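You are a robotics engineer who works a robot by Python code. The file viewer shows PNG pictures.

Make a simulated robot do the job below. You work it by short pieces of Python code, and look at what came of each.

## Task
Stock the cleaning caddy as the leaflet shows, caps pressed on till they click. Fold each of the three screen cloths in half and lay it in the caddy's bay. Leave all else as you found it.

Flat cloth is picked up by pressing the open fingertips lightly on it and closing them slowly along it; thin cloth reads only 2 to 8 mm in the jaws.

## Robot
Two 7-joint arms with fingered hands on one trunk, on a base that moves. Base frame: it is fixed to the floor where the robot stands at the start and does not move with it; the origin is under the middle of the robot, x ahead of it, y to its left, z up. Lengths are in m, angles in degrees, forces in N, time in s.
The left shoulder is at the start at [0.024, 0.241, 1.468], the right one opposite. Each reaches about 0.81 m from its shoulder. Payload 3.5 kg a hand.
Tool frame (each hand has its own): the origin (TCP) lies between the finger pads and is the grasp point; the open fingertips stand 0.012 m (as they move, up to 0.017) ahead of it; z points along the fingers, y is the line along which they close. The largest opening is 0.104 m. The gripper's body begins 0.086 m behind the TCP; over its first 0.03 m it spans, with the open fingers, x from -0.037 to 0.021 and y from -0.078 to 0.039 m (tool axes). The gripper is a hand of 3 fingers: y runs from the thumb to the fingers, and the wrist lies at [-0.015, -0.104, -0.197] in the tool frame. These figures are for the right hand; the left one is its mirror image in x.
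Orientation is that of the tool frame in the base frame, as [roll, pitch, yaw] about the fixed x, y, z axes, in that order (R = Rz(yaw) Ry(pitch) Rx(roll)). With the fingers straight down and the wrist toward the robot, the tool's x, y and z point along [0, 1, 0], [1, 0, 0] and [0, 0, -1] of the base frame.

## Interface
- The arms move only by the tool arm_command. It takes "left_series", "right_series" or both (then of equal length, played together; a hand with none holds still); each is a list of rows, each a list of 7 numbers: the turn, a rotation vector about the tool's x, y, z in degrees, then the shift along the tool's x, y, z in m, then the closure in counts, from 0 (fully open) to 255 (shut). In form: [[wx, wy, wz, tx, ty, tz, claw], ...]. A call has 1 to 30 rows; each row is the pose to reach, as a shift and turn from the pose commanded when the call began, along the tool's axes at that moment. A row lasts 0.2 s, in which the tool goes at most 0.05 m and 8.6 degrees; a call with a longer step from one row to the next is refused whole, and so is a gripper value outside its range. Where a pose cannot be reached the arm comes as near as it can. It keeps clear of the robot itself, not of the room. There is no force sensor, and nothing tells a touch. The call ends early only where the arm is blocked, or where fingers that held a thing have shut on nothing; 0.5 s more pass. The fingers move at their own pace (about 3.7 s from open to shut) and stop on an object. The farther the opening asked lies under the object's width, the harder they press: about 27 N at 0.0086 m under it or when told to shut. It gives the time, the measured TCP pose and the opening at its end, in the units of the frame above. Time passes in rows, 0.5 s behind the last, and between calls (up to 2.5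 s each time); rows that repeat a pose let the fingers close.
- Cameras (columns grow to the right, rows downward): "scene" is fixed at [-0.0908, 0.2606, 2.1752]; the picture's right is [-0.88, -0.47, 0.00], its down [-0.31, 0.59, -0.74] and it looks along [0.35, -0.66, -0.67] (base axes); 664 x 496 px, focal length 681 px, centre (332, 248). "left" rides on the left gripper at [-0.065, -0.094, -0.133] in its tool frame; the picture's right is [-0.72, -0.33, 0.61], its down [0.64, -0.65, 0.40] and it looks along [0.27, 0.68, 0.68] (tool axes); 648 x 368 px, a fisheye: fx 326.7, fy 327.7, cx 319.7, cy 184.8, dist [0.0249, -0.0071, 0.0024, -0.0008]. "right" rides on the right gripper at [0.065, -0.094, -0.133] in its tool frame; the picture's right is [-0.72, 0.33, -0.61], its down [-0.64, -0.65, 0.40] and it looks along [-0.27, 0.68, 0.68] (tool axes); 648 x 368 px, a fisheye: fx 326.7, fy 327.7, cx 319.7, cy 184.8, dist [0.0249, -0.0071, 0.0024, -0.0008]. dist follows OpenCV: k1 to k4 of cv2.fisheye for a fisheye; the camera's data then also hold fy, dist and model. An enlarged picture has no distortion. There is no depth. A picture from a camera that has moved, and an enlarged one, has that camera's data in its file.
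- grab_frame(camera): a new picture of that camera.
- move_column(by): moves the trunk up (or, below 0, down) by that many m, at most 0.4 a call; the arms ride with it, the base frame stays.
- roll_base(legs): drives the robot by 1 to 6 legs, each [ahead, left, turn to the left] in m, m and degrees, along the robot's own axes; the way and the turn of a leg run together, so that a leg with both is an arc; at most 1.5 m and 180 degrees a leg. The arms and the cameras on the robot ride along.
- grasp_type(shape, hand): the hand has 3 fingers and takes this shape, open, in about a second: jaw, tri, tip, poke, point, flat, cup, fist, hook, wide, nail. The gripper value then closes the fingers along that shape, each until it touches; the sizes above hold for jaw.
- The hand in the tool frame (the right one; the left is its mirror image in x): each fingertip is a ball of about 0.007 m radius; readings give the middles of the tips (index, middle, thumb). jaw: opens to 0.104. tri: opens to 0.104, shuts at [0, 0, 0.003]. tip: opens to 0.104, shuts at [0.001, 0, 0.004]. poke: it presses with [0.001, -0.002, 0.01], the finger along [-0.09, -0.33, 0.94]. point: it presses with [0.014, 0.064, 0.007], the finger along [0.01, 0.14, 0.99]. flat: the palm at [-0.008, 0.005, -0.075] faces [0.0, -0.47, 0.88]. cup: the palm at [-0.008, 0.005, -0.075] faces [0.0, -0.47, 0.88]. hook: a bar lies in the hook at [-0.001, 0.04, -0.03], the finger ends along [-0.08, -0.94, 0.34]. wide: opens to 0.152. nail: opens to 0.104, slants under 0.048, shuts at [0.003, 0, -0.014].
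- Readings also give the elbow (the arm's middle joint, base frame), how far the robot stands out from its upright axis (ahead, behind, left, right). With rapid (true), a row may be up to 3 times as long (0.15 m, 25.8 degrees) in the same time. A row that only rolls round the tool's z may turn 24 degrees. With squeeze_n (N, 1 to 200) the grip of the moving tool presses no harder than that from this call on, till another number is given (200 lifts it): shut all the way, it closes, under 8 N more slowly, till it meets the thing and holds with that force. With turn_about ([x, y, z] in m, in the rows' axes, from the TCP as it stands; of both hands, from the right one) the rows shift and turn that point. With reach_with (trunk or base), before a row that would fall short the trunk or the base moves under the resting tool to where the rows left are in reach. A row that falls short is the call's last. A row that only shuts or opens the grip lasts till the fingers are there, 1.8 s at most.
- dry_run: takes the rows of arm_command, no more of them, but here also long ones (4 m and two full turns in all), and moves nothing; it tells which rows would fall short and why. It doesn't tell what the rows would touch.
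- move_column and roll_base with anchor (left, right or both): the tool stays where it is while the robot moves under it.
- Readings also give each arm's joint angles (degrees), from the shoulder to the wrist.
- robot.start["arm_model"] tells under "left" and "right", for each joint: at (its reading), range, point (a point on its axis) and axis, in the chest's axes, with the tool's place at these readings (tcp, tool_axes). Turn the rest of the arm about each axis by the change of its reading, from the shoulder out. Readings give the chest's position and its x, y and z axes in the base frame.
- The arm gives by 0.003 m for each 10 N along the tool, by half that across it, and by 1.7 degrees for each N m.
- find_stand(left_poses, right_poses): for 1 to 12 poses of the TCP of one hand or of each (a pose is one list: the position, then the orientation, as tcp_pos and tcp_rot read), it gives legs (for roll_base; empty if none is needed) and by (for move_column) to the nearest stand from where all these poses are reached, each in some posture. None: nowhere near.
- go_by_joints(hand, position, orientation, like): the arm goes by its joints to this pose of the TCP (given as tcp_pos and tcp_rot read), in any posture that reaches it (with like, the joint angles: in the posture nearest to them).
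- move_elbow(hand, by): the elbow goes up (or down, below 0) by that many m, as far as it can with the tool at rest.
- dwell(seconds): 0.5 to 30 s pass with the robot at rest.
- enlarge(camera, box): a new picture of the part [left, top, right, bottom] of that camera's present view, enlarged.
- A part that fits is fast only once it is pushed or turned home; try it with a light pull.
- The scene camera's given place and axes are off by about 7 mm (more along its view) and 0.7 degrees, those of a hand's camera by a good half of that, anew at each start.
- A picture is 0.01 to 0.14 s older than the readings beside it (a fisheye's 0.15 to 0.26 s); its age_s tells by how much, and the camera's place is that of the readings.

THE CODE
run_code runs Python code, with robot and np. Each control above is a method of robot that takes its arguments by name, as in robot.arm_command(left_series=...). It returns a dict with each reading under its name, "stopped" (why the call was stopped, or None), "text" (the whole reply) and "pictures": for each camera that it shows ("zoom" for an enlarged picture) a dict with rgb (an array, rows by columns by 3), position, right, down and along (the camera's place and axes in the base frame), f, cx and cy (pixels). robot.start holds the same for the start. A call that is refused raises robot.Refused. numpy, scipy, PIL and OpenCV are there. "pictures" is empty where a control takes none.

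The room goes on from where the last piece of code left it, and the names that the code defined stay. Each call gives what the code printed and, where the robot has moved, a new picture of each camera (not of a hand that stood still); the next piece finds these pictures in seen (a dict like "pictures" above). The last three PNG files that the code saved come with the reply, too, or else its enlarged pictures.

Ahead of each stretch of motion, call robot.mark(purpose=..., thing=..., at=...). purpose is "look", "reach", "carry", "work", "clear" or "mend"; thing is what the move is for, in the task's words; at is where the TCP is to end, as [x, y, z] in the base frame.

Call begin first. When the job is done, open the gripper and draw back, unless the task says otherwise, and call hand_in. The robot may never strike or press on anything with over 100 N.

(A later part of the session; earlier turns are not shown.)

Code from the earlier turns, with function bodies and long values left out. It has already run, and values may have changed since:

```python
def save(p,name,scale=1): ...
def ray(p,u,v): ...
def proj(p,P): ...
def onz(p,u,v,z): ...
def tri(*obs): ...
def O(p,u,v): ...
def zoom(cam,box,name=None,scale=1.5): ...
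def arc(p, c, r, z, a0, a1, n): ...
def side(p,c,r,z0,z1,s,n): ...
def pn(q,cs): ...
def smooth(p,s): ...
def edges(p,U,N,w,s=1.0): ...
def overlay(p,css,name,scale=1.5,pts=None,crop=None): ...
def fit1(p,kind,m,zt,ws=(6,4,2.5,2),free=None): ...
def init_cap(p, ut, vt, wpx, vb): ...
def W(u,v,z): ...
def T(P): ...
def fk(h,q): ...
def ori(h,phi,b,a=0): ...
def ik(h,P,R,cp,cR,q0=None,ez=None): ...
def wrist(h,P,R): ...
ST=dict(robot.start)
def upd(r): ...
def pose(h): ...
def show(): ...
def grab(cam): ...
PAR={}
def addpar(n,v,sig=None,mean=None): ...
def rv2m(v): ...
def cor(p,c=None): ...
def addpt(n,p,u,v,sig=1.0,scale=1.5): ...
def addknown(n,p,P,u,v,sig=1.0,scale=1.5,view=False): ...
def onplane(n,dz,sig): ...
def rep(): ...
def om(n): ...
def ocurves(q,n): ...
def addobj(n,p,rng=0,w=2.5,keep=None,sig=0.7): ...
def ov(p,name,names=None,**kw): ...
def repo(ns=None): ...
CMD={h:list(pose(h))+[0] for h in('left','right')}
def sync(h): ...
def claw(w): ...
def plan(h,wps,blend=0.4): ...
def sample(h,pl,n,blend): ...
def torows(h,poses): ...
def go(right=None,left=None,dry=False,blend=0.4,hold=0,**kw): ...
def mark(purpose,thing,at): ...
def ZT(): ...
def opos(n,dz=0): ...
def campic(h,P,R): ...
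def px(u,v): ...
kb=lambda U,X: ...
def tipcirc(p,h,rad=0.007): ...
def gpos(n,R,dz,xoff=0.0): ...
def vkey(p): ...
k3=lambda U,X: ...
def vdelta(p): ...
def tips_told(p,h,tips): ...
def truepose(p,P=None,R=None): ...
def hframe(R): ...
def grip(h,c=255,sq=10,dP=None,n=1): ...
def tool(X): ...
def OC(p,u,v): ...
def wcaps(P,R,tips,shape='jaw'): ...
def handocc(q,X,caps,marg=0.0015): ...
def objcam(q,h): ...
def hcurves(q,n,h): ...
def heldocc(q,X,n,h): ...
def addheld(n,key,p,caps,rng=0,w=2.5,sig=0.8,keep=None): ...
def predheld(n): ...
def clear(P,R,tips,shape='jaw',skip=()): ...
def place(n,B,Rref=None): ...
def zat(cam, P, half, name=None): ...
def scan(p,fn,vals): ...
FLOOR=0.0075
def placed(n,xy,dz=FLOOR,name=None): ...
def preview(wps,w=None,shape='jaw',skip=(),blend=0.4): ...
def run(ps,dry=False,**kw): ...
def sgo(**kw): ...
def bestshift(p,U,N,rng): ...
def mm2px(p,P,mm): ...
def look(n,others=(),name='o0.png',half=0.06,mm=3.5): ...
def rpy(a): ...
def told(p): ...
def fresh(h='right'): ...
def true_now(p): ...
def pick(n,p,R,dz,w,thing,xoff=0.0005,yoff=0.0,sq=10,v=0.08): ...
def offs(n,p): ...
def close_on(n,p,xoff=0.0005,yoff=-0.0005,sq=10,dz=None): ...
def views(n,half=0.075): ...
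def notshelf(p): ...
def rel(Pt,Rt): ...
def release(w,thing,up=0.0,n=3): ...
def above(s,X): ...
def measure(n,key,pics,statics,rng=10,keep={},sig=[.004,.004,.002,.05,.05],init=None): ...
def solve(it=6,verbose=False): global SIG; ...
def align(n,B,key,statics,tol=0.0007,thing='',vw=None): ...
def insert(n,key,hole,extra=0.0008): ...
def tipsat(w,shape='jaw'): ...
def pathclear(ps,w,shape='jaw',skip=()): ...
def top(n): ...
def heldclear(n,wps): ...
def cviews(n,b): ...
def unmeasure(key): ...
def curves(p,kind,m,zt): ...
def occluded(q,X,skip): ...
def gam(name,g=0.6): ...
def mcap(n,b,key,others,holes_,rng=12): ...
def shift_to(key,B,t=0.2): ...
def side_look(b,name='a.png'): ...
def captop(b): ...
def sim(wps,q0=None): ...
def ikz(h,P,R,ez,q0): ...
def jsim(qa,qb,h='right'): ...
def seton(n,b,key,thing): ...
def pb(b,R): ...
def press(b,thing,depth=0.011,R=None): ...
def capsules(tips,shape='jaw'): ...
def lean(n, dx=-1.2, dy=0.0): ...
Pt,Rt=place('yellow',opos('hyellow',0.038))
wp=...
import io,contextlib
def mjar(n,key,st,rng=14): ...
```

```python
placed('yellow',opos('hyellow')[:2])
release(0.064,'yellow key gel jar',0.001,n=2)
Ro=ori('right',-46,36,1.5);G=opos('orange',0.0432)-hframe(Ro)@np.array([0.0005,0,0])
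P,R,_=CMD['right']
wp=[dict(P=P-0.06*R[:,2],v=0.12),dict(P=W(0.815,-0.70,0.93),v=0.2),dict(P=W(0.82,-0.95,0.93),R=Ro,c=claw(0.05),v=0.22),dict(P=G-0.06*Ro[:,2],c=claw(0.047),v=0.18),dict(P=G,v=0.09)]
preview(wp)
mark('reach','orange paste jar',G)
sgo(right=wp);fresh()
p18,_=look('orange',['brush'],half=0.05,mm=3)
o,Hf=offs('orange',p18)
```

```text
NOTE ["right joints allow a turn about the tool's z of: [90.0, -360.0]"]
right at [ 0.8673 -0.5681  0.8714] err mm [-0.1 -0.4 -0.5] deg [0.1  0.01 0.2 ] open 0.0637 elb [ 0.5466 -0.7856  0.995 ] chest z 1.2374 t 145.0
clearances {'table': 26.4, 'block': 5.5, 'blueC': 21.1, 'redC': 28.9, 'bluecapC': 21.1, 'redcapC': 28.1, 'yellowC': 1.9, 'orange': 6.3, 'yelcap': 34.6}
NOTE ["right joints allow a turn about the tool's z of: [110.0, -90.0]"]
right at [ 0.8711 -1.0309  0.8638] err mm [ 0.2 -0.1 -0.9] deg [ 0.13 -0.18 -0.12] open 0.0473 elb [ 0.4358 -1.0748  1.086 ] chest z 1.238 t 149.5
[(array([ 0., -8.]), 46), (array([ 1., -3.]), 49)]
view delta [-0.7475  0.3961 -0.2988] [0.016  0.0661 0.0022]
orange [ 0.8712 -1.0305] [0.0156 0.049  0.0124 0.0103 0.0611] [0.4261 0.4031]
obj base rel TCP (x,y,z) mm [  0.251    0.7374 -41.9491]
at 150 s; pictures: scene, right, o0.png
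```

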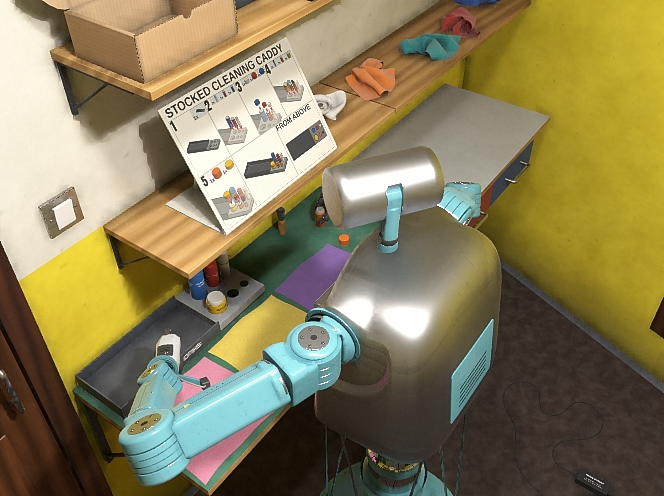

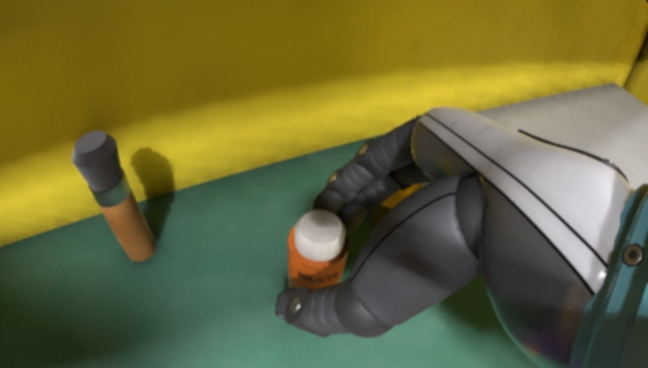

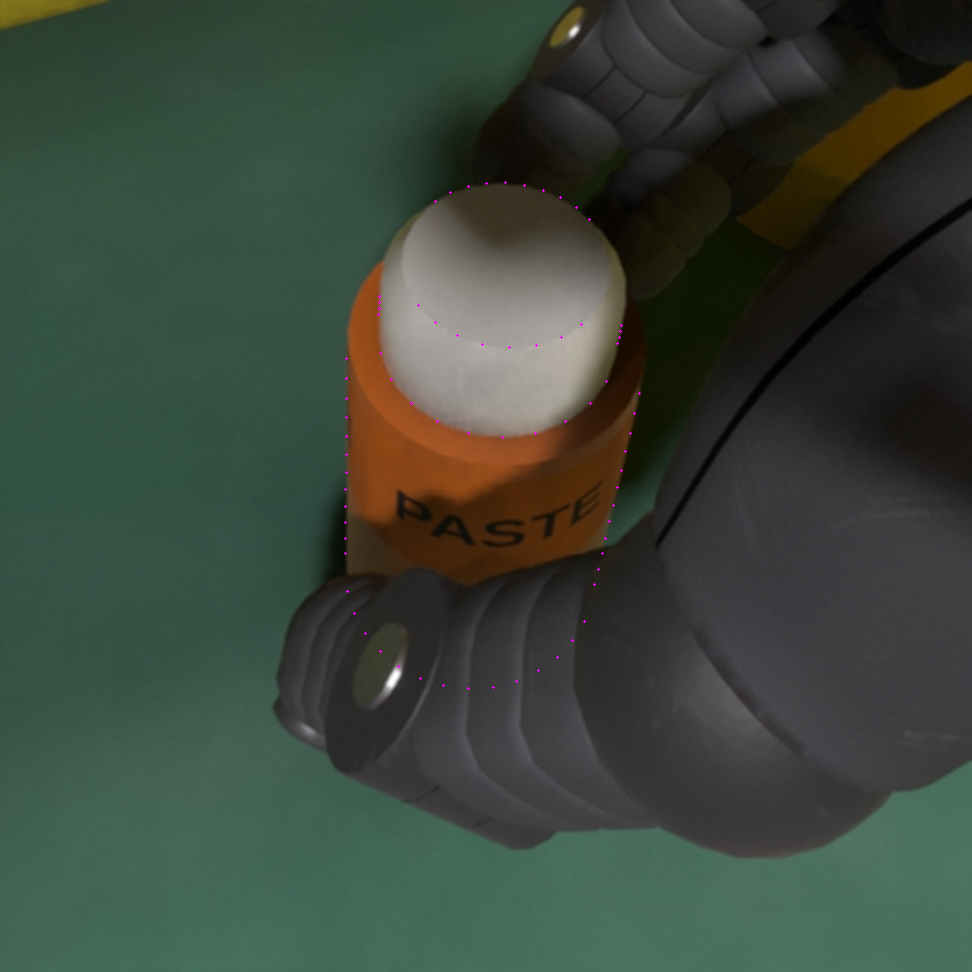

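```python
mark('reach','orange paste jar',G)
close_on('orange',p18,xoff=0.0005,yoff=-0.0003,sq=10,dz=0.0432)
fresh();lean('orange',-1.7,0.3)
P0=CMD['right'][0].copy()
Pt,Rt=place('orange',opos('horange',0.036));Pc,Rc=rel(Pt,Rt)
wp=[dict(P=P0+W(-0.004,0.004,0.035),v=0.12),dict(P=W(0.845,-0.90,P0[2]+0.048),v=0.2),dict(P=Pc+W(-0.012,-0.06,0.011),R=Rc,v=0.22),dict(P=Pc+W(-0.002,-0.008,0.006),v=0.15),dict(P=Pc,v=0.06)]
preview(wp,0.03);heldclear('orange',wp);print(clear(Pt-[0,0,0.0285],Rt,tipsat(0.042)))
mark('carry','orange paste jar',Pt-[0,0,0.0285])
sgo(right=wp)
vs=mjar('orange','h_o1',{'rx':['hblue','hred','yellowC','hyellow'],'right':[],'left':['horange','hbrush','yellowC'],'scene':['horange']})
```

```text
obj base rel TCP (x,y,z) mm [  0.251    0.7374 -41.9491]
NOTE ["right joints allow a turn about the tool's z of: [110.0, -80.0]"]
right at [ 0.8717 -1.0317  0.8659] err mm [ 0.3  0.  -0.1] deg [ 0.13 -0.18 -0.12] open 0.0238 elb [ 0.436  -1.0758  1.087 ] chest z 1.238 t 151.4
[[0.0058, 0.0181, 0.0032], [-0.0111, 0.0184, 0.0043], [-0.0002, -0.0217, 0.0029]]
clearances {'table': 30.5, 'whiteC': 37.4, 'whitecapC': 37.0, 'block': 31.5, 'redC': 29.4, 'redcapC': 28.4, 'yellowC': 16.8}
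held clearances {'block': 5.0, 'yellowC': 20.8}
{'table': 34.1, 'block': 3.1, 'redC': 25.7, 'whiteC': 31.9, 'redcapC': 24.7, 'whitecapC': 32.2, 'yellowC': 9.8}
NOTE ["right joints allow a turn about the tool's z of: [120.0, -360.0]"]
right at [ 0.8659 -0.6278  0.9005] err mm [ 0.   0.3 -0.2] deg [ 0.37 -0.14  0.08] open 0.0238 elb [ 0.5394 -0.8563  0.99  ] chest z 1.237 t 154.8
[('right', ([0.0, 0.0], 42)), ('left', ([0.0, -1.0], 51)), ('horange', ([-1.0, 0.0], 13)), ('hbrush', ([0.0, -1.0], 25)), ('yellowC', ([0.0, 0.0], 41)), ('scene', ([-1.0, 1.0], 56)), ('horange', ([0.0, 1.0], 17))]
base [ 0.8638 -0.6272  0.8576] above table 0.0358 tilt(axis lean u,v deg) [0.4566 0.3458] sig [0.3919 0.3961 0.399 ] [0.2177 0.1925]
off from hole mm [-3.1036  0.0747  5.2877] view [ 0.1255 -0.4631 -0.7133]
at 155 s; pictures: scene, right, m.png
```

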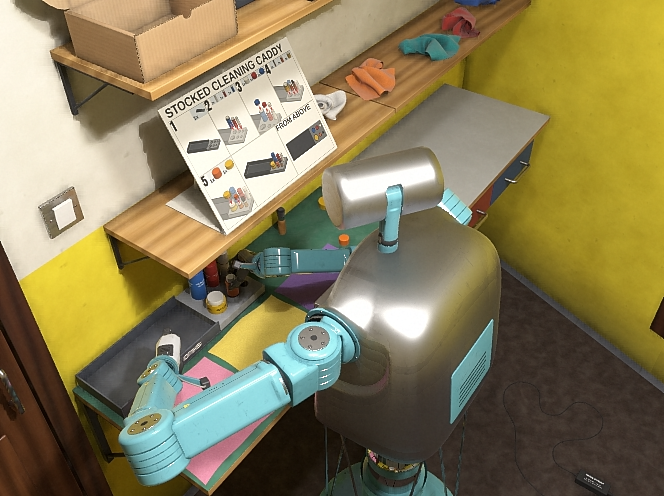

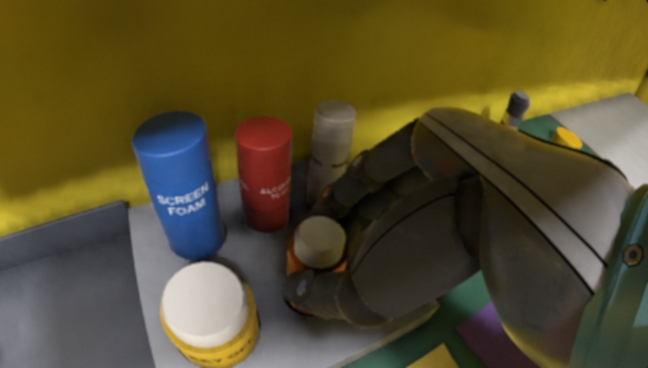

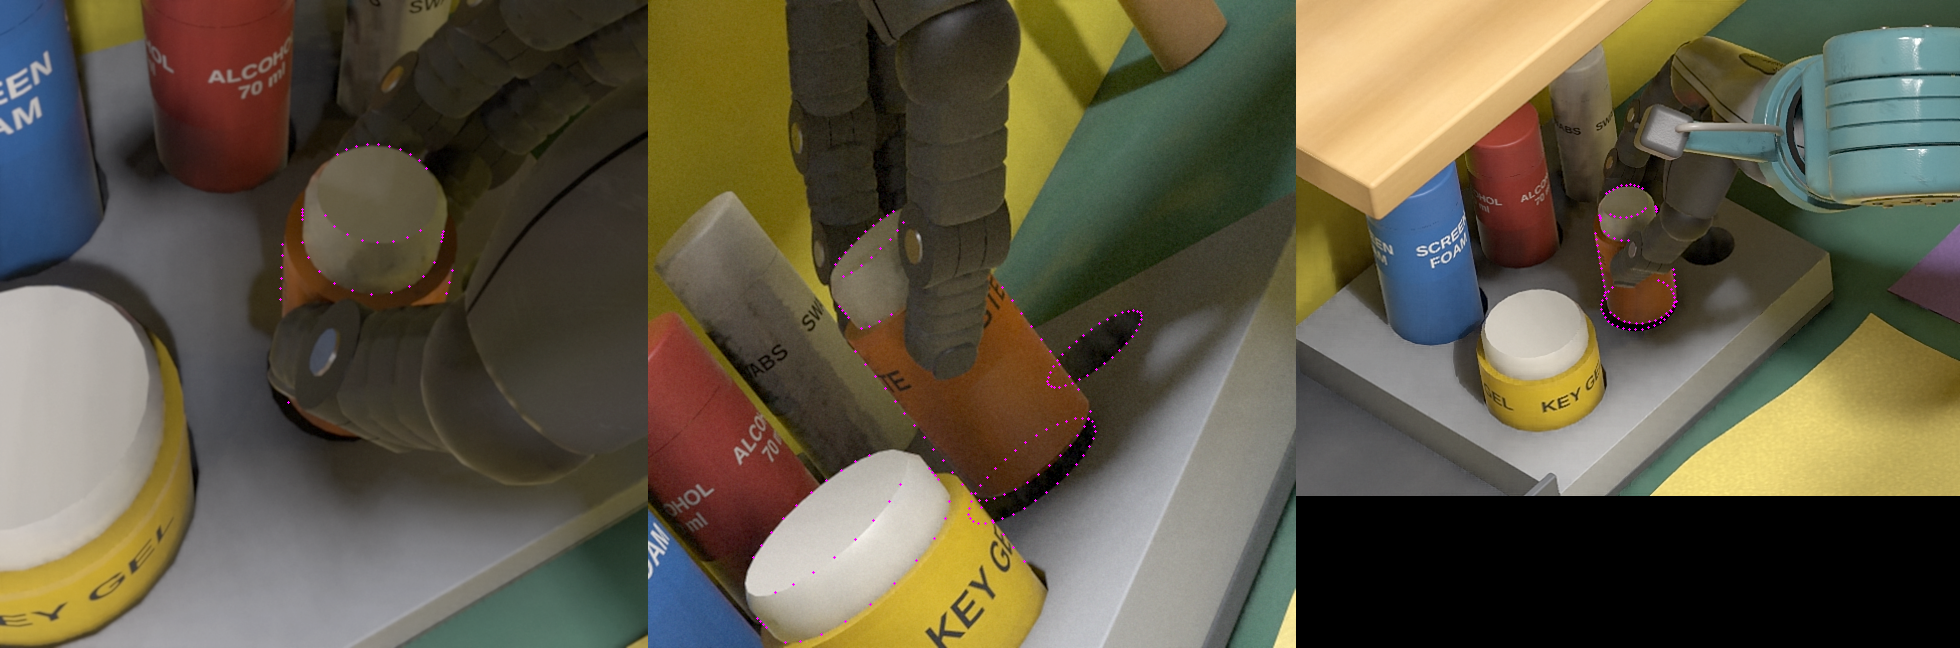

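```python
shift_to('h_o1',opos('horange',0.0328),t=0.25)
st={'rx':['hblue','hred','yellowC','hyellow'],'right':[],'left':['horange','hbrush','yellowC'],'scene':['horange']}
vs=mjar('orange','h_o2',st,rng=8)
d=PAR['h_o2'][:2]-opos('horange')[:2]
if np.linalg.norm(d)<0.0012:
    mark('carry','orange paste jar',CMD['right'][0]-[0,0,0.025])
    h=insert('orange','h_o2','horange')
```

```text
shift [ 3.1036 -0.0747 -2.9877]
NOTE ["right joints allow a turn about the tool's z of: [120.0, -360.0]"]
right at [ 0.8692 -0.6286  0.8973] err mm [ 0.3 -0.4 -0.4] deg [ 0.37 -0.14  0.08] open 0.0238 elb [ 0.5404 -0.8561  0.99  ] chest z 1.237 t 155.6
[('right', ([0.0, 0.0], 40)), ('left', ([0.0, 0.0], 48)), ('horange', ([0.0, 0.0], 14)), ('hbrush', ([0.0, 0.0], 28)), ('yellowC', ([0.0, 0.0], 40)), ('scene', ([0.0, 0.0], 55)), ('horange', ([0.0, 1.0], 18))]
base [ 0.8672 -0.6276  0.8542] above table 0.0323 tilt(axis lean u,v deg) [0.3729 0.5434] sig [0.3883 0.3888 0.3912] [0.2087 0.1901]
off from hole mm [ 0.304  -0.4428  1.8428] view [-0.2331  0.0553 -0.2994]
shift [ -0.304    0.4428 -25.6428]
NOTE ["right joints allow a turn about the tool's z of: [120.0, -360.0]"]
right at [ 0.8689 -0.6277  0.8731] err mm [0.2 0.1 1. ] deg [0.21 0.13 0.04] open 0.0238 elb [ 0.5339 -0.853   0.985 ] chest z 1.237 t 157.0
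base now [ 0.8665 -0.6267  0.83  ] above floor mm 0.6635512459288242
at 157 s; pictures: scene, right, m.png, o1.png
```

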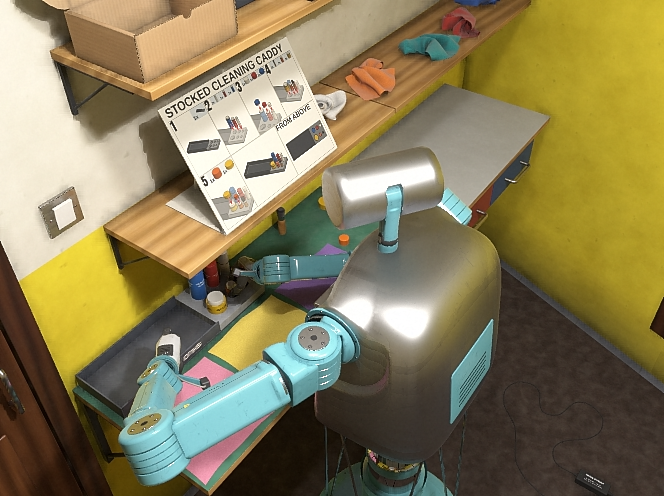

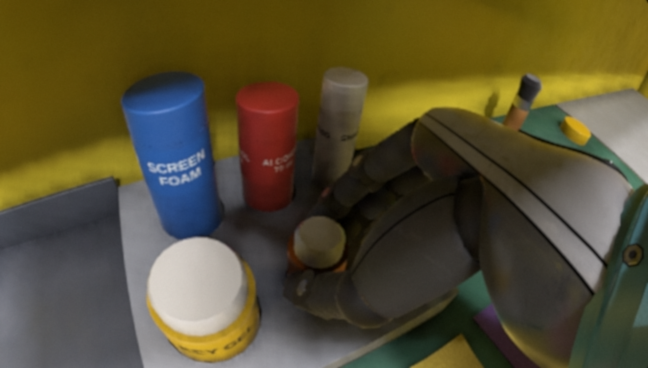

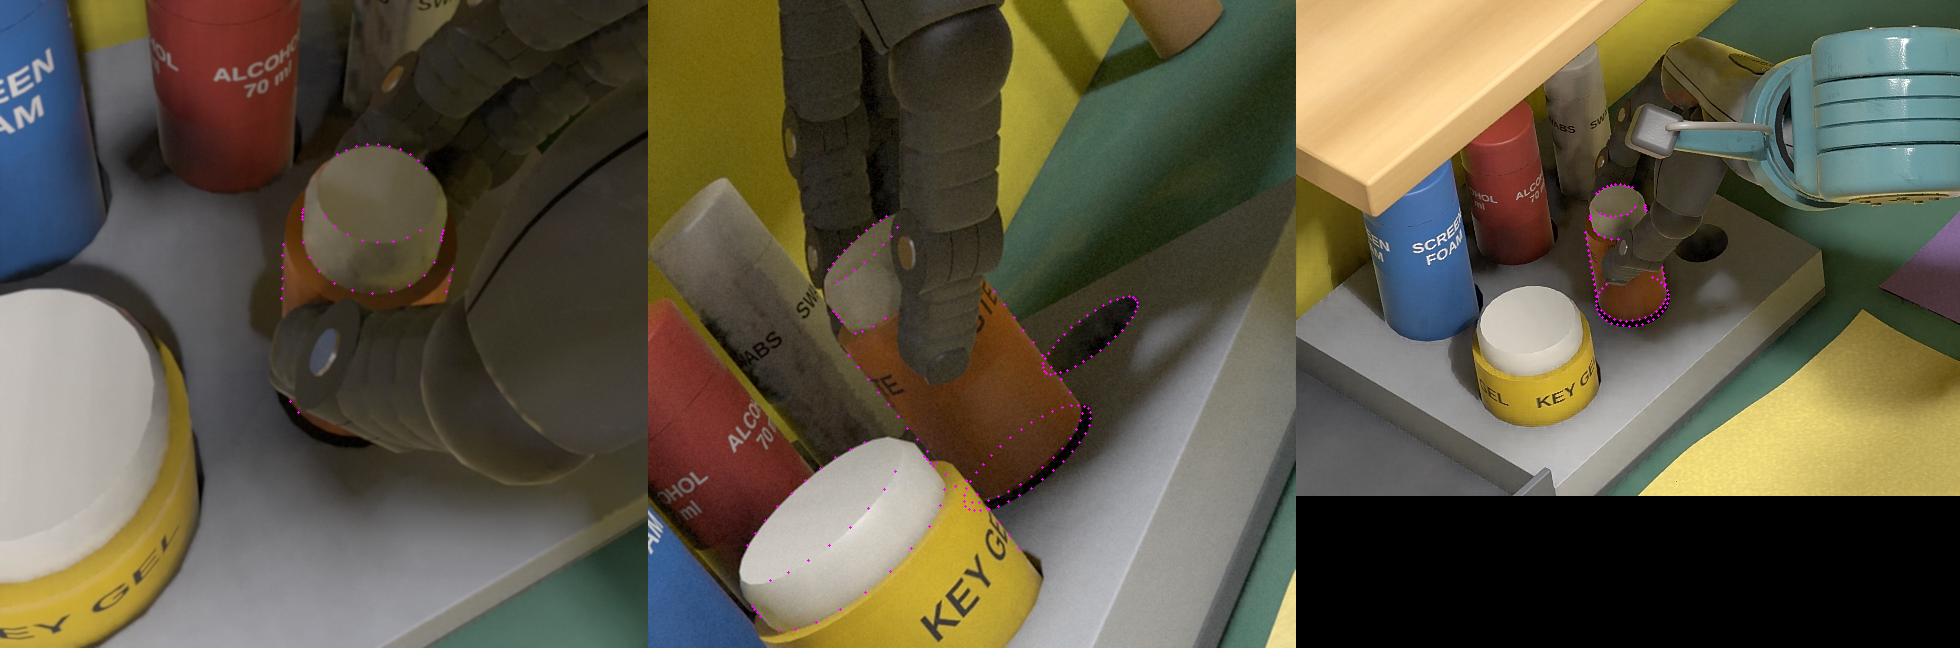

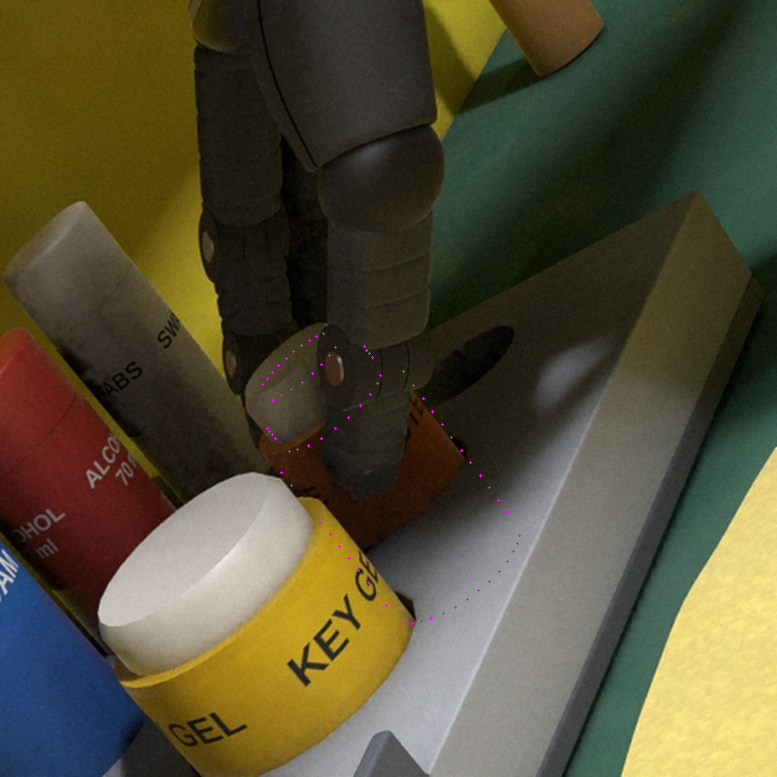

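```python
placed('orange',opos('horange')[:2])
release(0.042,'orange paste jar',0.001,n=2)
Rbr=ori('right',-44,36,1.5);G=opos('brush',0.059)-hframe(Rbr)@np.array([0.0005,0,0])
P,R,_=CMD['right']
wp=[dict(P=P-0.06*R[:,2],v=0.12),dict(P=W(0.835,-0.78,0.935),v=0.2),dict(P=G-0.075*Rbr[:,2]+W(-0.005,0,0),R=Rbr,c=claw(0.042),v=0.2),dict(P=G,v=0.09)]
preview(wp)
mark('reach','brush',G)
sgo(right=wp);fresh()
p19,_=look('brush',[],half=0.055,mm=3)
o,Hf=offs('brush',p19)
l=zat('left',opos('orangeC',0.05),0.05);ov(l,'b.png',['orangeC','yellowC'],scale=1.2)
```

```text
NOTE ["right joints allow a turn about the tool's z of: [120.0, -360.0]"]
right at [ 0.8686 -0.6278  0.873 ] err mm [-0.1 -0.  -0.1] deg [0.14 0.2  0.04] open 0.041 elb [ 0.5329 -0.8531  0.985 ] chest z 1.237 t 158.3
clearances {'table': 37.5, 'block': 6.5, 'redC': 25.5, 'whiteC': 31.0, 'redcapC': 24.5, 'whitecapC': 31.4, 'yellowC': 11.3, 'orangeC': 2.2, 'shelf': 36.8, 'brush': 4.0, 'wall': 9.4}
NOTE ["right joints allow a turn about the tool's z of: [90.0, -40.0]"]
right at [ 0.9425 -0.9305  0.8804] err mm [-0.3  0.2 -0.4] deg [ 0.17  0.01 -0.2 ] open 0.041 elb [ 0.5036 -1.0108  1.043 ] chest z 1.2375 t 162.2
[(array([ 4., -6.]), 21)]
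view delta [-0.3493  0.5245 -0.5324] [0.0654 0.0339 0.0096]
brush [ 0.9431 -0.9304] [0.0116 0.0926] [0.3894 0.3628]
obj base rel TCP (x,y,z) mm [  0.0227   1.0616 -58.1375]
at 162 s; pictures: scene, right, o0.png, b.png
```

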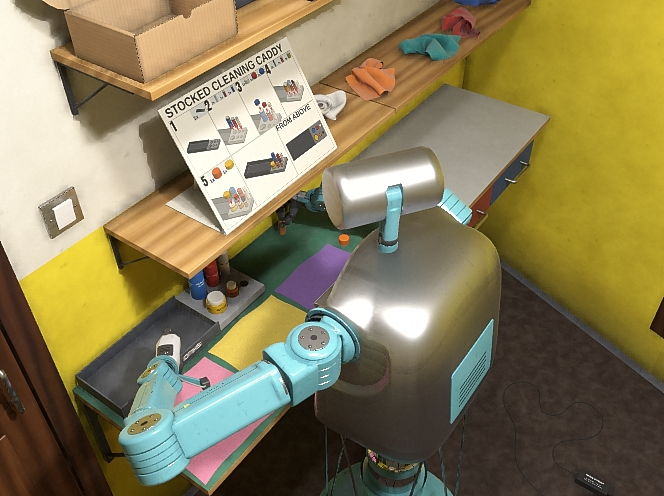

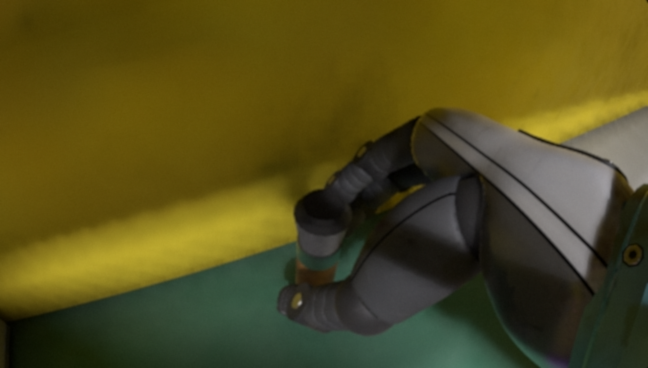

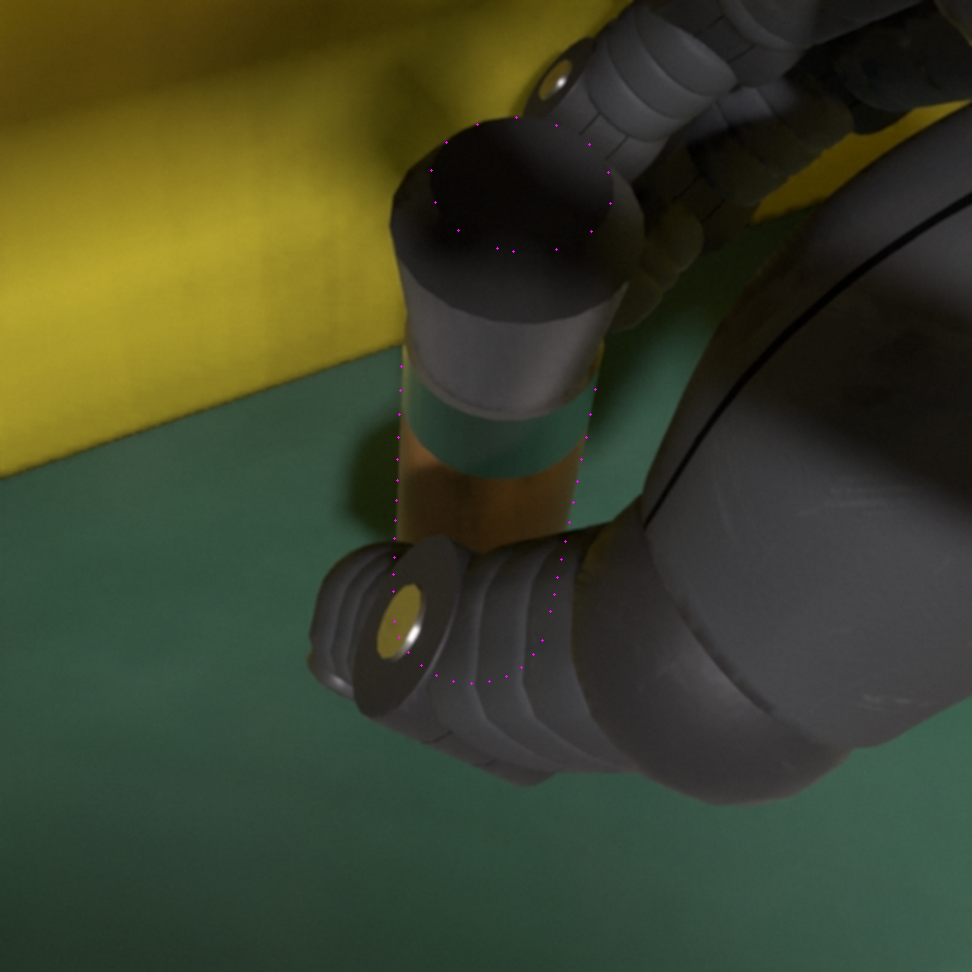

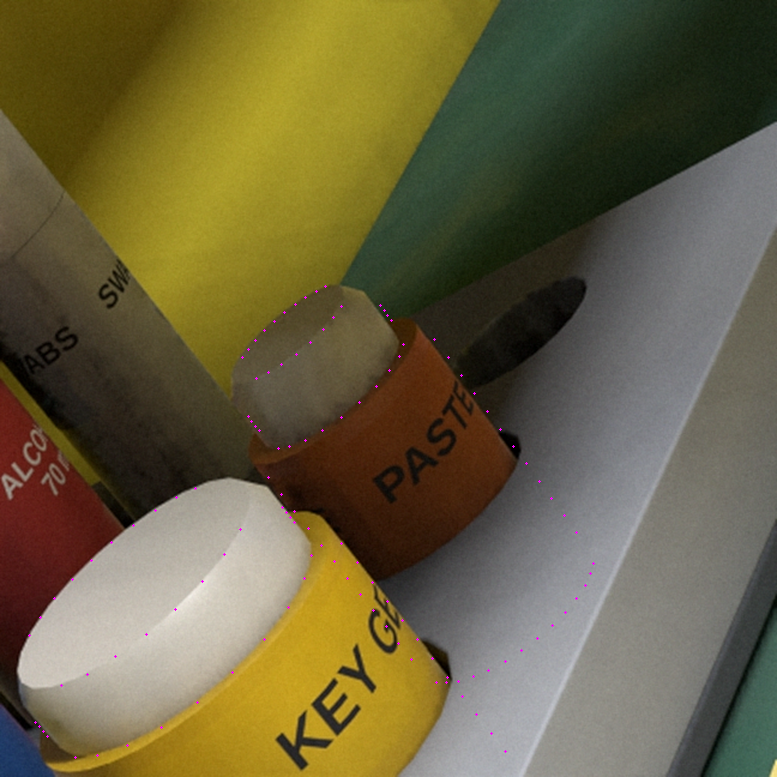

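```python
mark('reach','brush',G)
close_on('brush',p19,xoff=0.0005,yoff=0.0,sq=9)
fresh();lean('brush',-1.5,0.0)
P0=CMD['right'][0].copy()
Pt,Rt=place('brush',opos('hbrush',0.036));Pc,Rc=rel(Pt,Rt)
wp=[dict(P=P0+W(-0.004,0.004,0.035),v=0.12),dict(P=Pc+W(0.003,-0.075,0.010),R=Rc,v=0.2),dict(P=Pc+W(-0.001,-0.01,0.006),v=0.15),dict(P=Pc,v=0.06)]
preview(wp,0.022);heldclear('brush',wp);print(clear(Pt-[0,0,0.0285],Rt,tipsat(0.036)))
mark('carry','brush',Pt-[0,0,0.0285])
sgo(right=wp)
st={'rx':['hblue','hred','yellowC','orangeC'],'right':[],'left':['hbrush','orangeC','yellowC'],'scene':['hbrush']}
vs=mjar('brush','h_b1',st)
```

```text
obj base rel TCP (x,y,z) mm [  0.0227   1.0616 -58.1375]
NOTE ["right joints allow a turn about the tool's z of: [90.0, -40.0]"]
right at [ 0.9432 -0.9319  0.8807] err mm [-0.  -0.1 -0.1] deg [ 0.17  0.01 -0.2 ] open 0.0143 elb [ 0.5036 -1.0108  1.044 ] chest z 1.2375 t 164.2
[[0.0067, 0.0141, 0.0046], [-0.0106, 0.0153, 0.0044], [0.0, -0.0172, 0.0029]]
clearances {'wall': 16.5, 'whiteC': 33.7, 'whitecapC': 33.7, 'orangeC': 23.0}
held clearances {'block': 5.0, 'orangeC': 19.3}
{'block': 17.8, 'whiteC': 29.0, 'whitecapC': 29.1, 'orangeC': 8.8}
NOTE ["right joints allow a turn about the tool's z of: [80.0, -360.0]"]
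right at [ 0.8663 -0.6743  0.9159] err mm [-0.2 -0.4 -0.1] deg [ 0.03 -0.11  0.04] open 0.0143 elb [ 0.5298 -0.896   0.991 ] chest z 1.2368 t 167.1
[('right', ([0.0, 0.0], 22)), ('left', ([0.0, 0.0], 40)), ('hbrush', ([1.0, -1.0], 16)), ('orangeC', ([0.0, 0.0], 39)), ('yellowC', ([1.0, 0.0], 5)), ('scene', ([1.0, 0.0], 42)), ('hbrush', ([1.0, 1.0], 18))]
base [ 0.8668 -0.6726  0.8571] above table 0.0352 tilt(axis lean u,v deg) [-0.3053 -0.5372] sig [0.3611 0.3535 0.3899] [0.12   0.1225]
off from hole mm [-0.2761  0.6269  4.7058] view [ 1.1671 -0.2468 -0.7189]
at 167 s; pictures: scene, right, m.png
```

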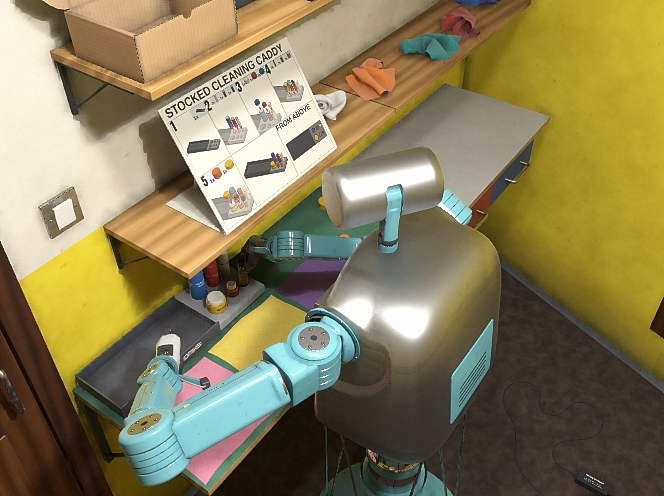

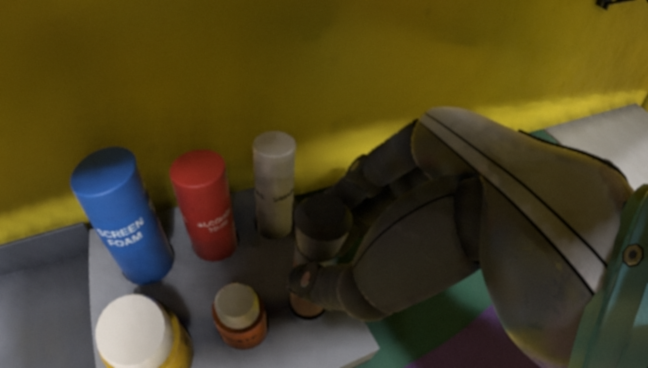

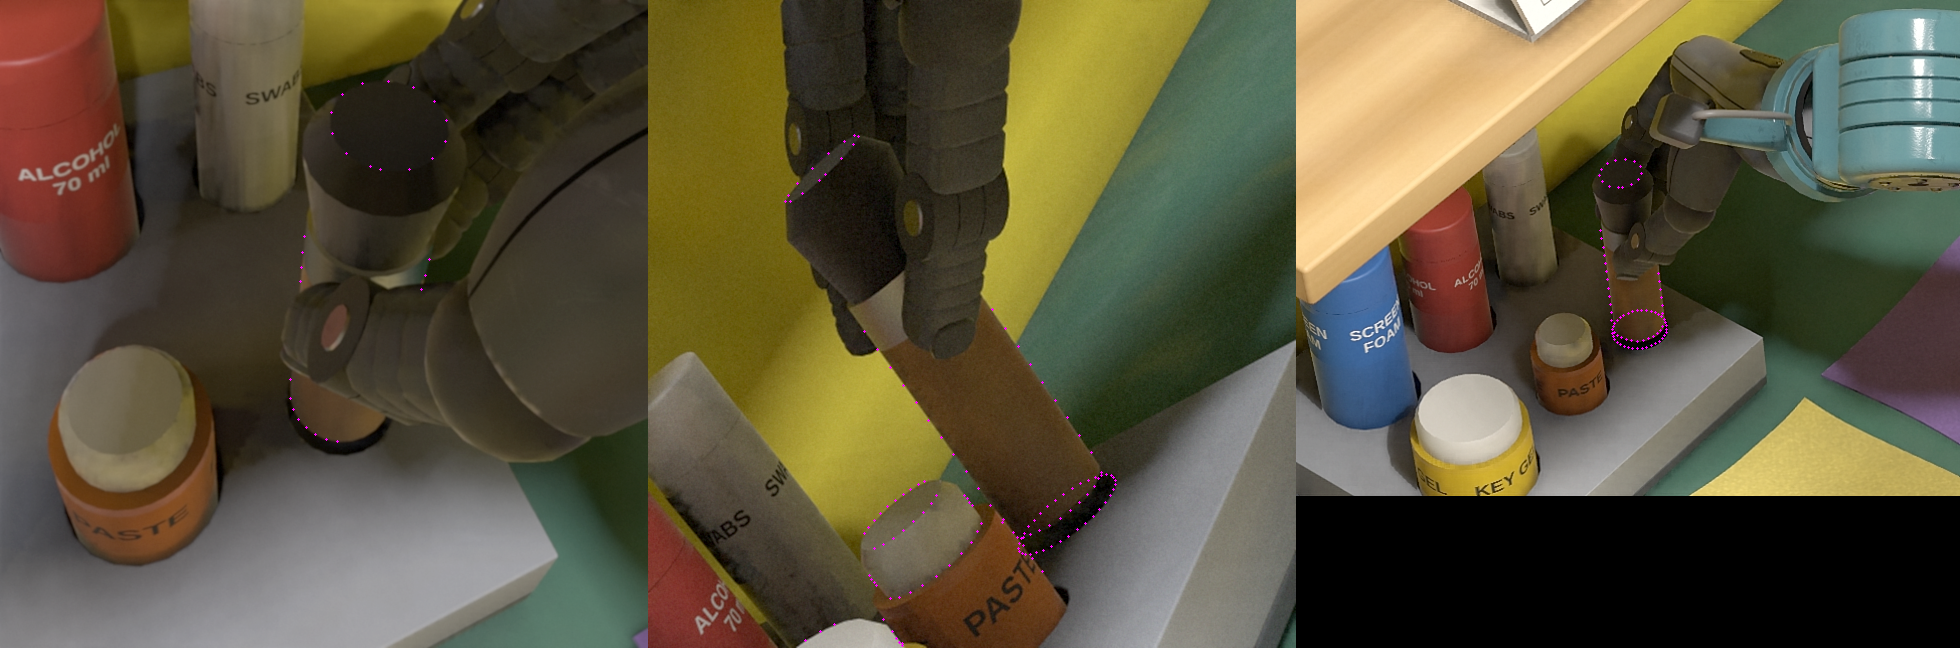

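```python
mark('carry','brush',CMD['right'][0]-[0,0,0.028])
h=insert('brush','h_b1','hbrush',extra=0.0018)
```

```text
shift [  0.2761  -0.6269 -29.5058]
NOTE ["right joints allow a turn about the tool's z of: [140.0, -360.0]"]
right at [ 0.8673 -0.6748  0.8879] err mm [ 0.6 -0.2  1.4] deg [ 0.05 -0.24  0.09] open 0.0143 elb [ 0.5207 -0.8953  0.985 ] chest z 1.2369 t 168.8
base now [ 0.868  -0.6731  0.8293] above floor mm -0.12714376308236436
at 169 s; pictures: scene, right, o1.png
```

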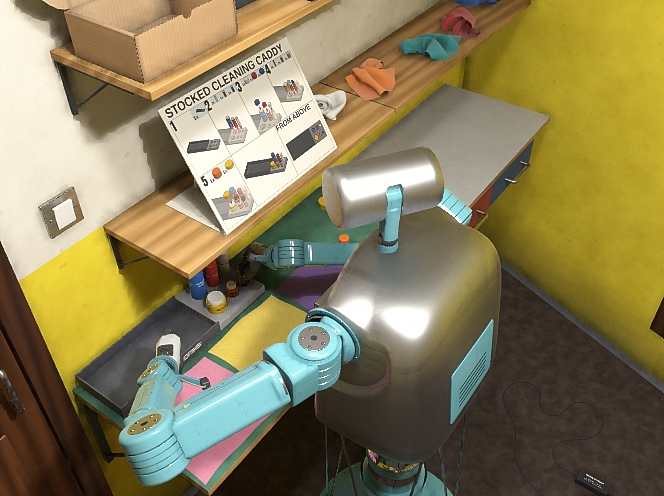

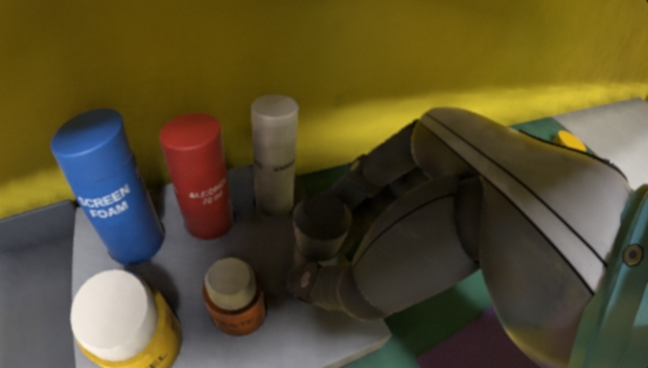

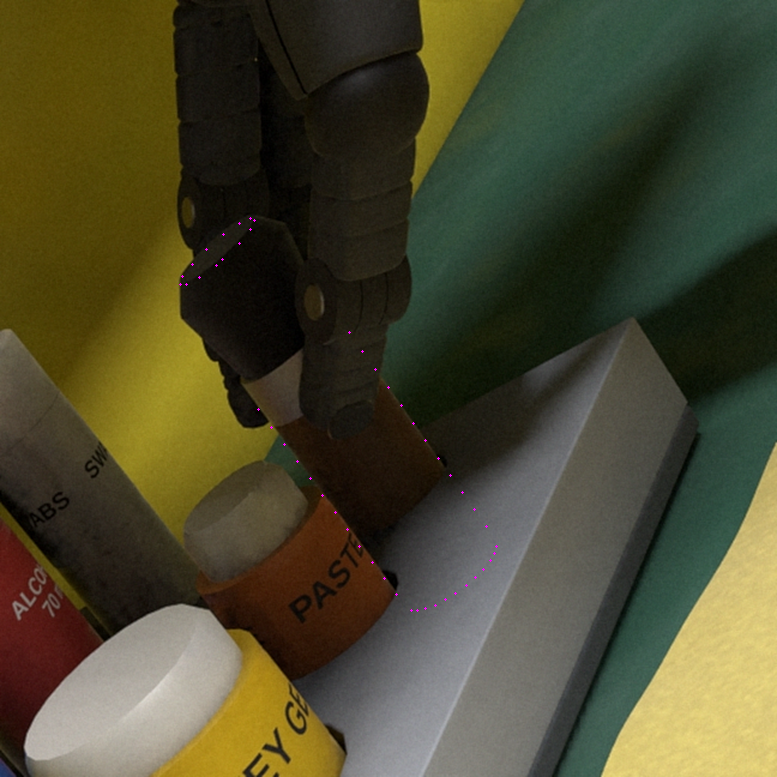

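```python
placed('brush',opos('hbrush')[:2])
for phi in(0,-15,-30,-45):
    for b,a in((0,2),(8,2),(16,2)):
        R=ori('right',phi,b,a);m=om('orangeC')
        c1=clear(opos('orangeC',FLOOR+m[3]+0.015),R,tipsat(0.041,'tip'),'tip',skip=['orangeC'])
        c2=clear(opos('orangeC',FLOOR+m[3]+0.037),R,tipsat(0.041,'tip'),'tip',skip=['orangeC'])
        print(phi,b,a,{k_:float(v) for k_,v in c1.items() if v<16},'| up',{k_:float(v) for k_,v in c2.items() if v<16},T(wrist('right',opos('orangeC',FLOOR+m[3]+0.037),R)))
```

```text
0 0 2 {'redC': 11.6, 'redcapC': 5.3, 'brushC': 12.1} | up {'redcapC': 13.8} [ 0.7564 -0.6417  1.1088]
0 8 2 {'redC': 11.6, 'redcapC': 5.1, 'brushC': 7.6} | up {'redcapC': 13.8} [ 0.7566 -0.669   1.1048]
0 16 2 {'redC': 11.8, 'redcapC': 5.4, 'brushC': 3.4} | up {'redcapC': 13.8, 'brushC': 15.5} [ 0.7568 -0.6954  1.097 ]
-15 0 2 {'redC': 12.0, 'redcapC': 5.7, 'brushC': 10.8} | up {'redcapC': 14.4} [ 0.7563 -0.6125  1.1088]
-15 8 2 {'redC': 14.3, 'redcapC': 8.1, 'brushC': 6.0} | up {'redcapC': 15.4} [ 0.7494 -0.6389  1.1048]
-15 16 2 {'redcapC': 10.9, 'brushC': 1.6} | up {'brushC': 15.4} [ 0.7428 -0.6645  1.097 ]
-30 0 2 {'redcapC': 11.1, 'brushC': 5.7} | up {} [ 0.7638 -0.5843  1.1088]
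-30 8 2 {'redcapC': 15.3, 'brushC': 0.8} | up {} [ 0.7503 -0.608   1.1048]
-30 16 2 {'brushC': -4.1} | up {'brushC': 14.3} [ 0.7373 -0.631   1.097 ]
-45 0 2 {'yellowC': 13.2, 'brushC': 0.1} | up {'brushC': 11.8} [ 0.7783 -0.5589  1.1088]
-45 8 2 {'yellowC': 12.9, 'brushC': -4.4} | up {'brushC': 11.7} [ 0.7591 -0.5783  1.1048]
-45 16 2 {'yellowC': 12.6, 'brushC': -8.5} | up {'brushC': 10.4} [ 0.7406 -0.5972  1.097 ]
at 169 s; pictures: none, as the robot has not moved
```

```python
release(0.040,'brush',0.0016,n=3)
Rv=ori('right',-18,0,4)
print(clear(opos('orangeC',FLOOR+om('orangeC')[3]+0.015),Rv,tipsat(0.041,'tip'),'tip',skip=['orangeC']))
Go=opos('orcap',0.0148)-hframe(Rv)@np.array([0.0003,0.0003,0])
P,R,_=CMD['right']
wp=[dict(P=P-0.06*R[:,2],v=0.12),dict(P=W(0.80,-0.80,0.93),c=claw(0.055),v=0.2,t=0.5),dict(P=Go+[0,0,0.06],R=Rv,c=claw(0.085),v=0.2)]
preview(wp);sim(wp)
mark('reach','orange cap',Go)
sgo(right=wp)
r=upd(robot.grasp_type(shape='tip',hand='right'));CMD['right'][2]=0
print(ST['right_joint angles'])
```

```text
NOTE ["right joints allow a turn about the tool's z of: [140.0, -360.0]"]
right at [ 0.8672 -0.6748  0.8877] err mm [ 0.5 -0.3 -0.4] deg [ 0.03 -0.11  0.04] open 0.0332 elb [ 0.5205 -0.8943  0.985 ] chest z 1.2368 t 169.9
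{'block': 26.7, 'redC': 14.3, 'whiteC': 32.9, 'bluecapC': 39.6, 'redcapC': 7.9, 'whitecapC': 29.9, 'yellowC': 25.2, 'brushC': 10.3}
clearances {'block': 21.0, 'whiteC': 29.7, 'whitecapC': 29.7, 'orangeC': 12.5, 'brushC': 3.3, 'shelf': 39.6}
[ 0.8642 -0.6769  0.8932] [ 34.  19. -47. 103.  -8. -80. 105.] 0.0 [ 0.5201 -0.8972  0.9855]
[ 0.8484 -0.693   0.9239] [ 33.  22. -45. 112.  -5. -85. 103.] 0.0 [ 0.5169 -0.9145  0.9894]
[ 0.8239 -0.7424  0.9342] [ 29.  31. -40. 121.  -1. -86. 102.] 0.0 [ 0.4905 -0.961   0.9966]
[ 0.7994 -0.8098  0.928 ] [ 21.  45. -34. 127.   6. -79. 102.] 0.0 [ 0.4509 -1.0219  1.0242]
[ 0.7863 -0.8747  0.9178] [ 19.  58. -32. 126.  16. -72.  93.] 0.0 [ 0.433  -1.0686  1.073 ]
[ 0.7744 -0.9395  0.9072] [ 18.  69. -32. 122.  24. -64.  82.] 0.0 [ 0.4192 -1.0975  1.1221]
[ 0.7641 -0.9952  0.8982] [ 17.  77. -33. 117.  29. -57.  71.] 0.0 [ 0.4105 -1.1107  1.1566]
[ 0.7625 -1.0042  0.8967] [ 17.  78. -33. 116.  30. -56.  69.] 0.0 [ 0.4094 -1.1121  1.1612]
NOTE ["right joints allow a turn about the tool's z of: [120.0, -30.0]"]
right at [ 0.7629 -1.0048  0.8966] err mm [ 0.4 -0.6 -0.1] deg [ 0.13  0.06 -0.1 ] open 0.0867 elb [ 0.4097 -1.1118  1.162 ] chest z 1.2371 t 173.4
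[17.8, 77.7, -34.0, 116.1, 30.0, -55.5, 69.2]
at 174 s; pictures: scene, right
```

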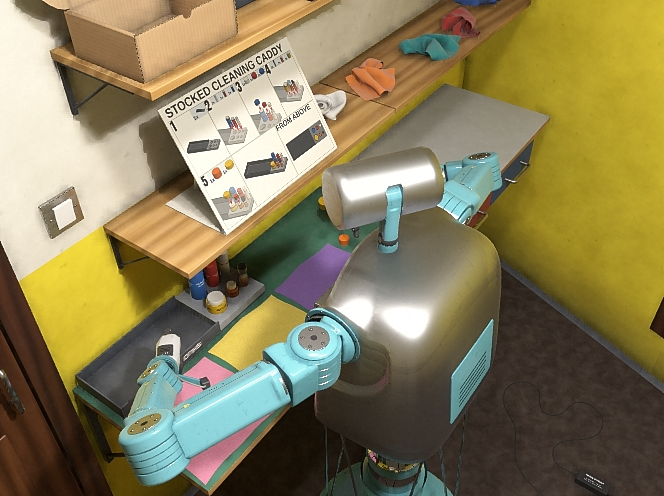

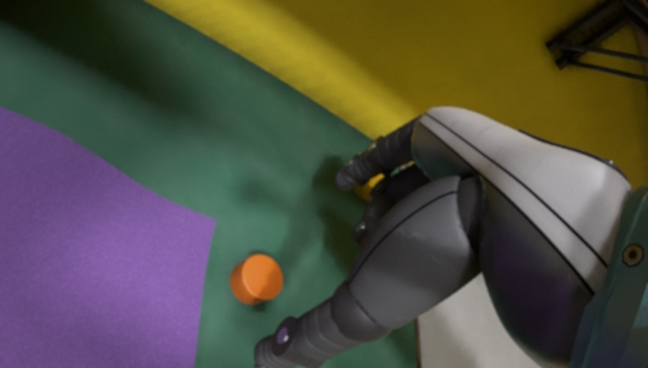

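```python
fresh()
p20,dt=look('orcap',[],half=0.05,mm=3)
Go=opos('orcap',0.016)-hframe(Rv)@np.array([0.0005,0.0,0])
wp=[dict(P=Go+[0,0,0.02],c=claw(0.058),t=1.5),dict(P=Go,c=claw(0.046),t=0.45)]
preview(wp,shape='tip')
mark('reach','orange cap',Go)
sgo(right=wp);fresh()
p21,_=look('orcap',[],half=0.05,mm=3)
o,Hf=offs('orcap',p21)
Pt,Rt=true_now(p21);print('tips rel TCP',np.array(ST['right_fingertips'])@Rt.T@Hf*1000)
```

```text
[(array([ 1., -1.]), 80)]
view delta [-0.3116  0.131   0.2658] [ 0.0063  0.0017 -0.0069]
orcap [ 0.7628 -1.004 ] [0.0155 0.0183] [0.3632 0.3489]
clearances {'orcap': 5.7, 'table': 1.9}
NOTE ["right joints allow a turn about the tool's z of: [140.0, -30.0]"]
right at [ 0.7631 -1.0046  0.8371] err mm [ 0.5 -0.1 -0.8] deg [ 0.13  0.06 -0.1 ] open 0.044 elb [ 0.411  -1.0995  1.123 ] chest z 1.2371 t 179.4
[(array([-2.,  0.]), 52)]
view delta [-0.0348 -0.1763  0.1661] [-0.0153 -0.0055 -0.0058]
orcap [ 0.7628 -1.004 ] [0.0155 0.0183] [0.3575 0.3432]
obj base rel TCP (x,y,z) mm [  0.1291  -0.6343 -15.1088]
tips rel TCP [[ -0.1971  26.4193  -2.2962]
 [ -9.9337  -7.6354  46.9803]
 [  0.4021 -30.13    -4.9749]]
at 179 s; pictures: scene, right, o0.png
```

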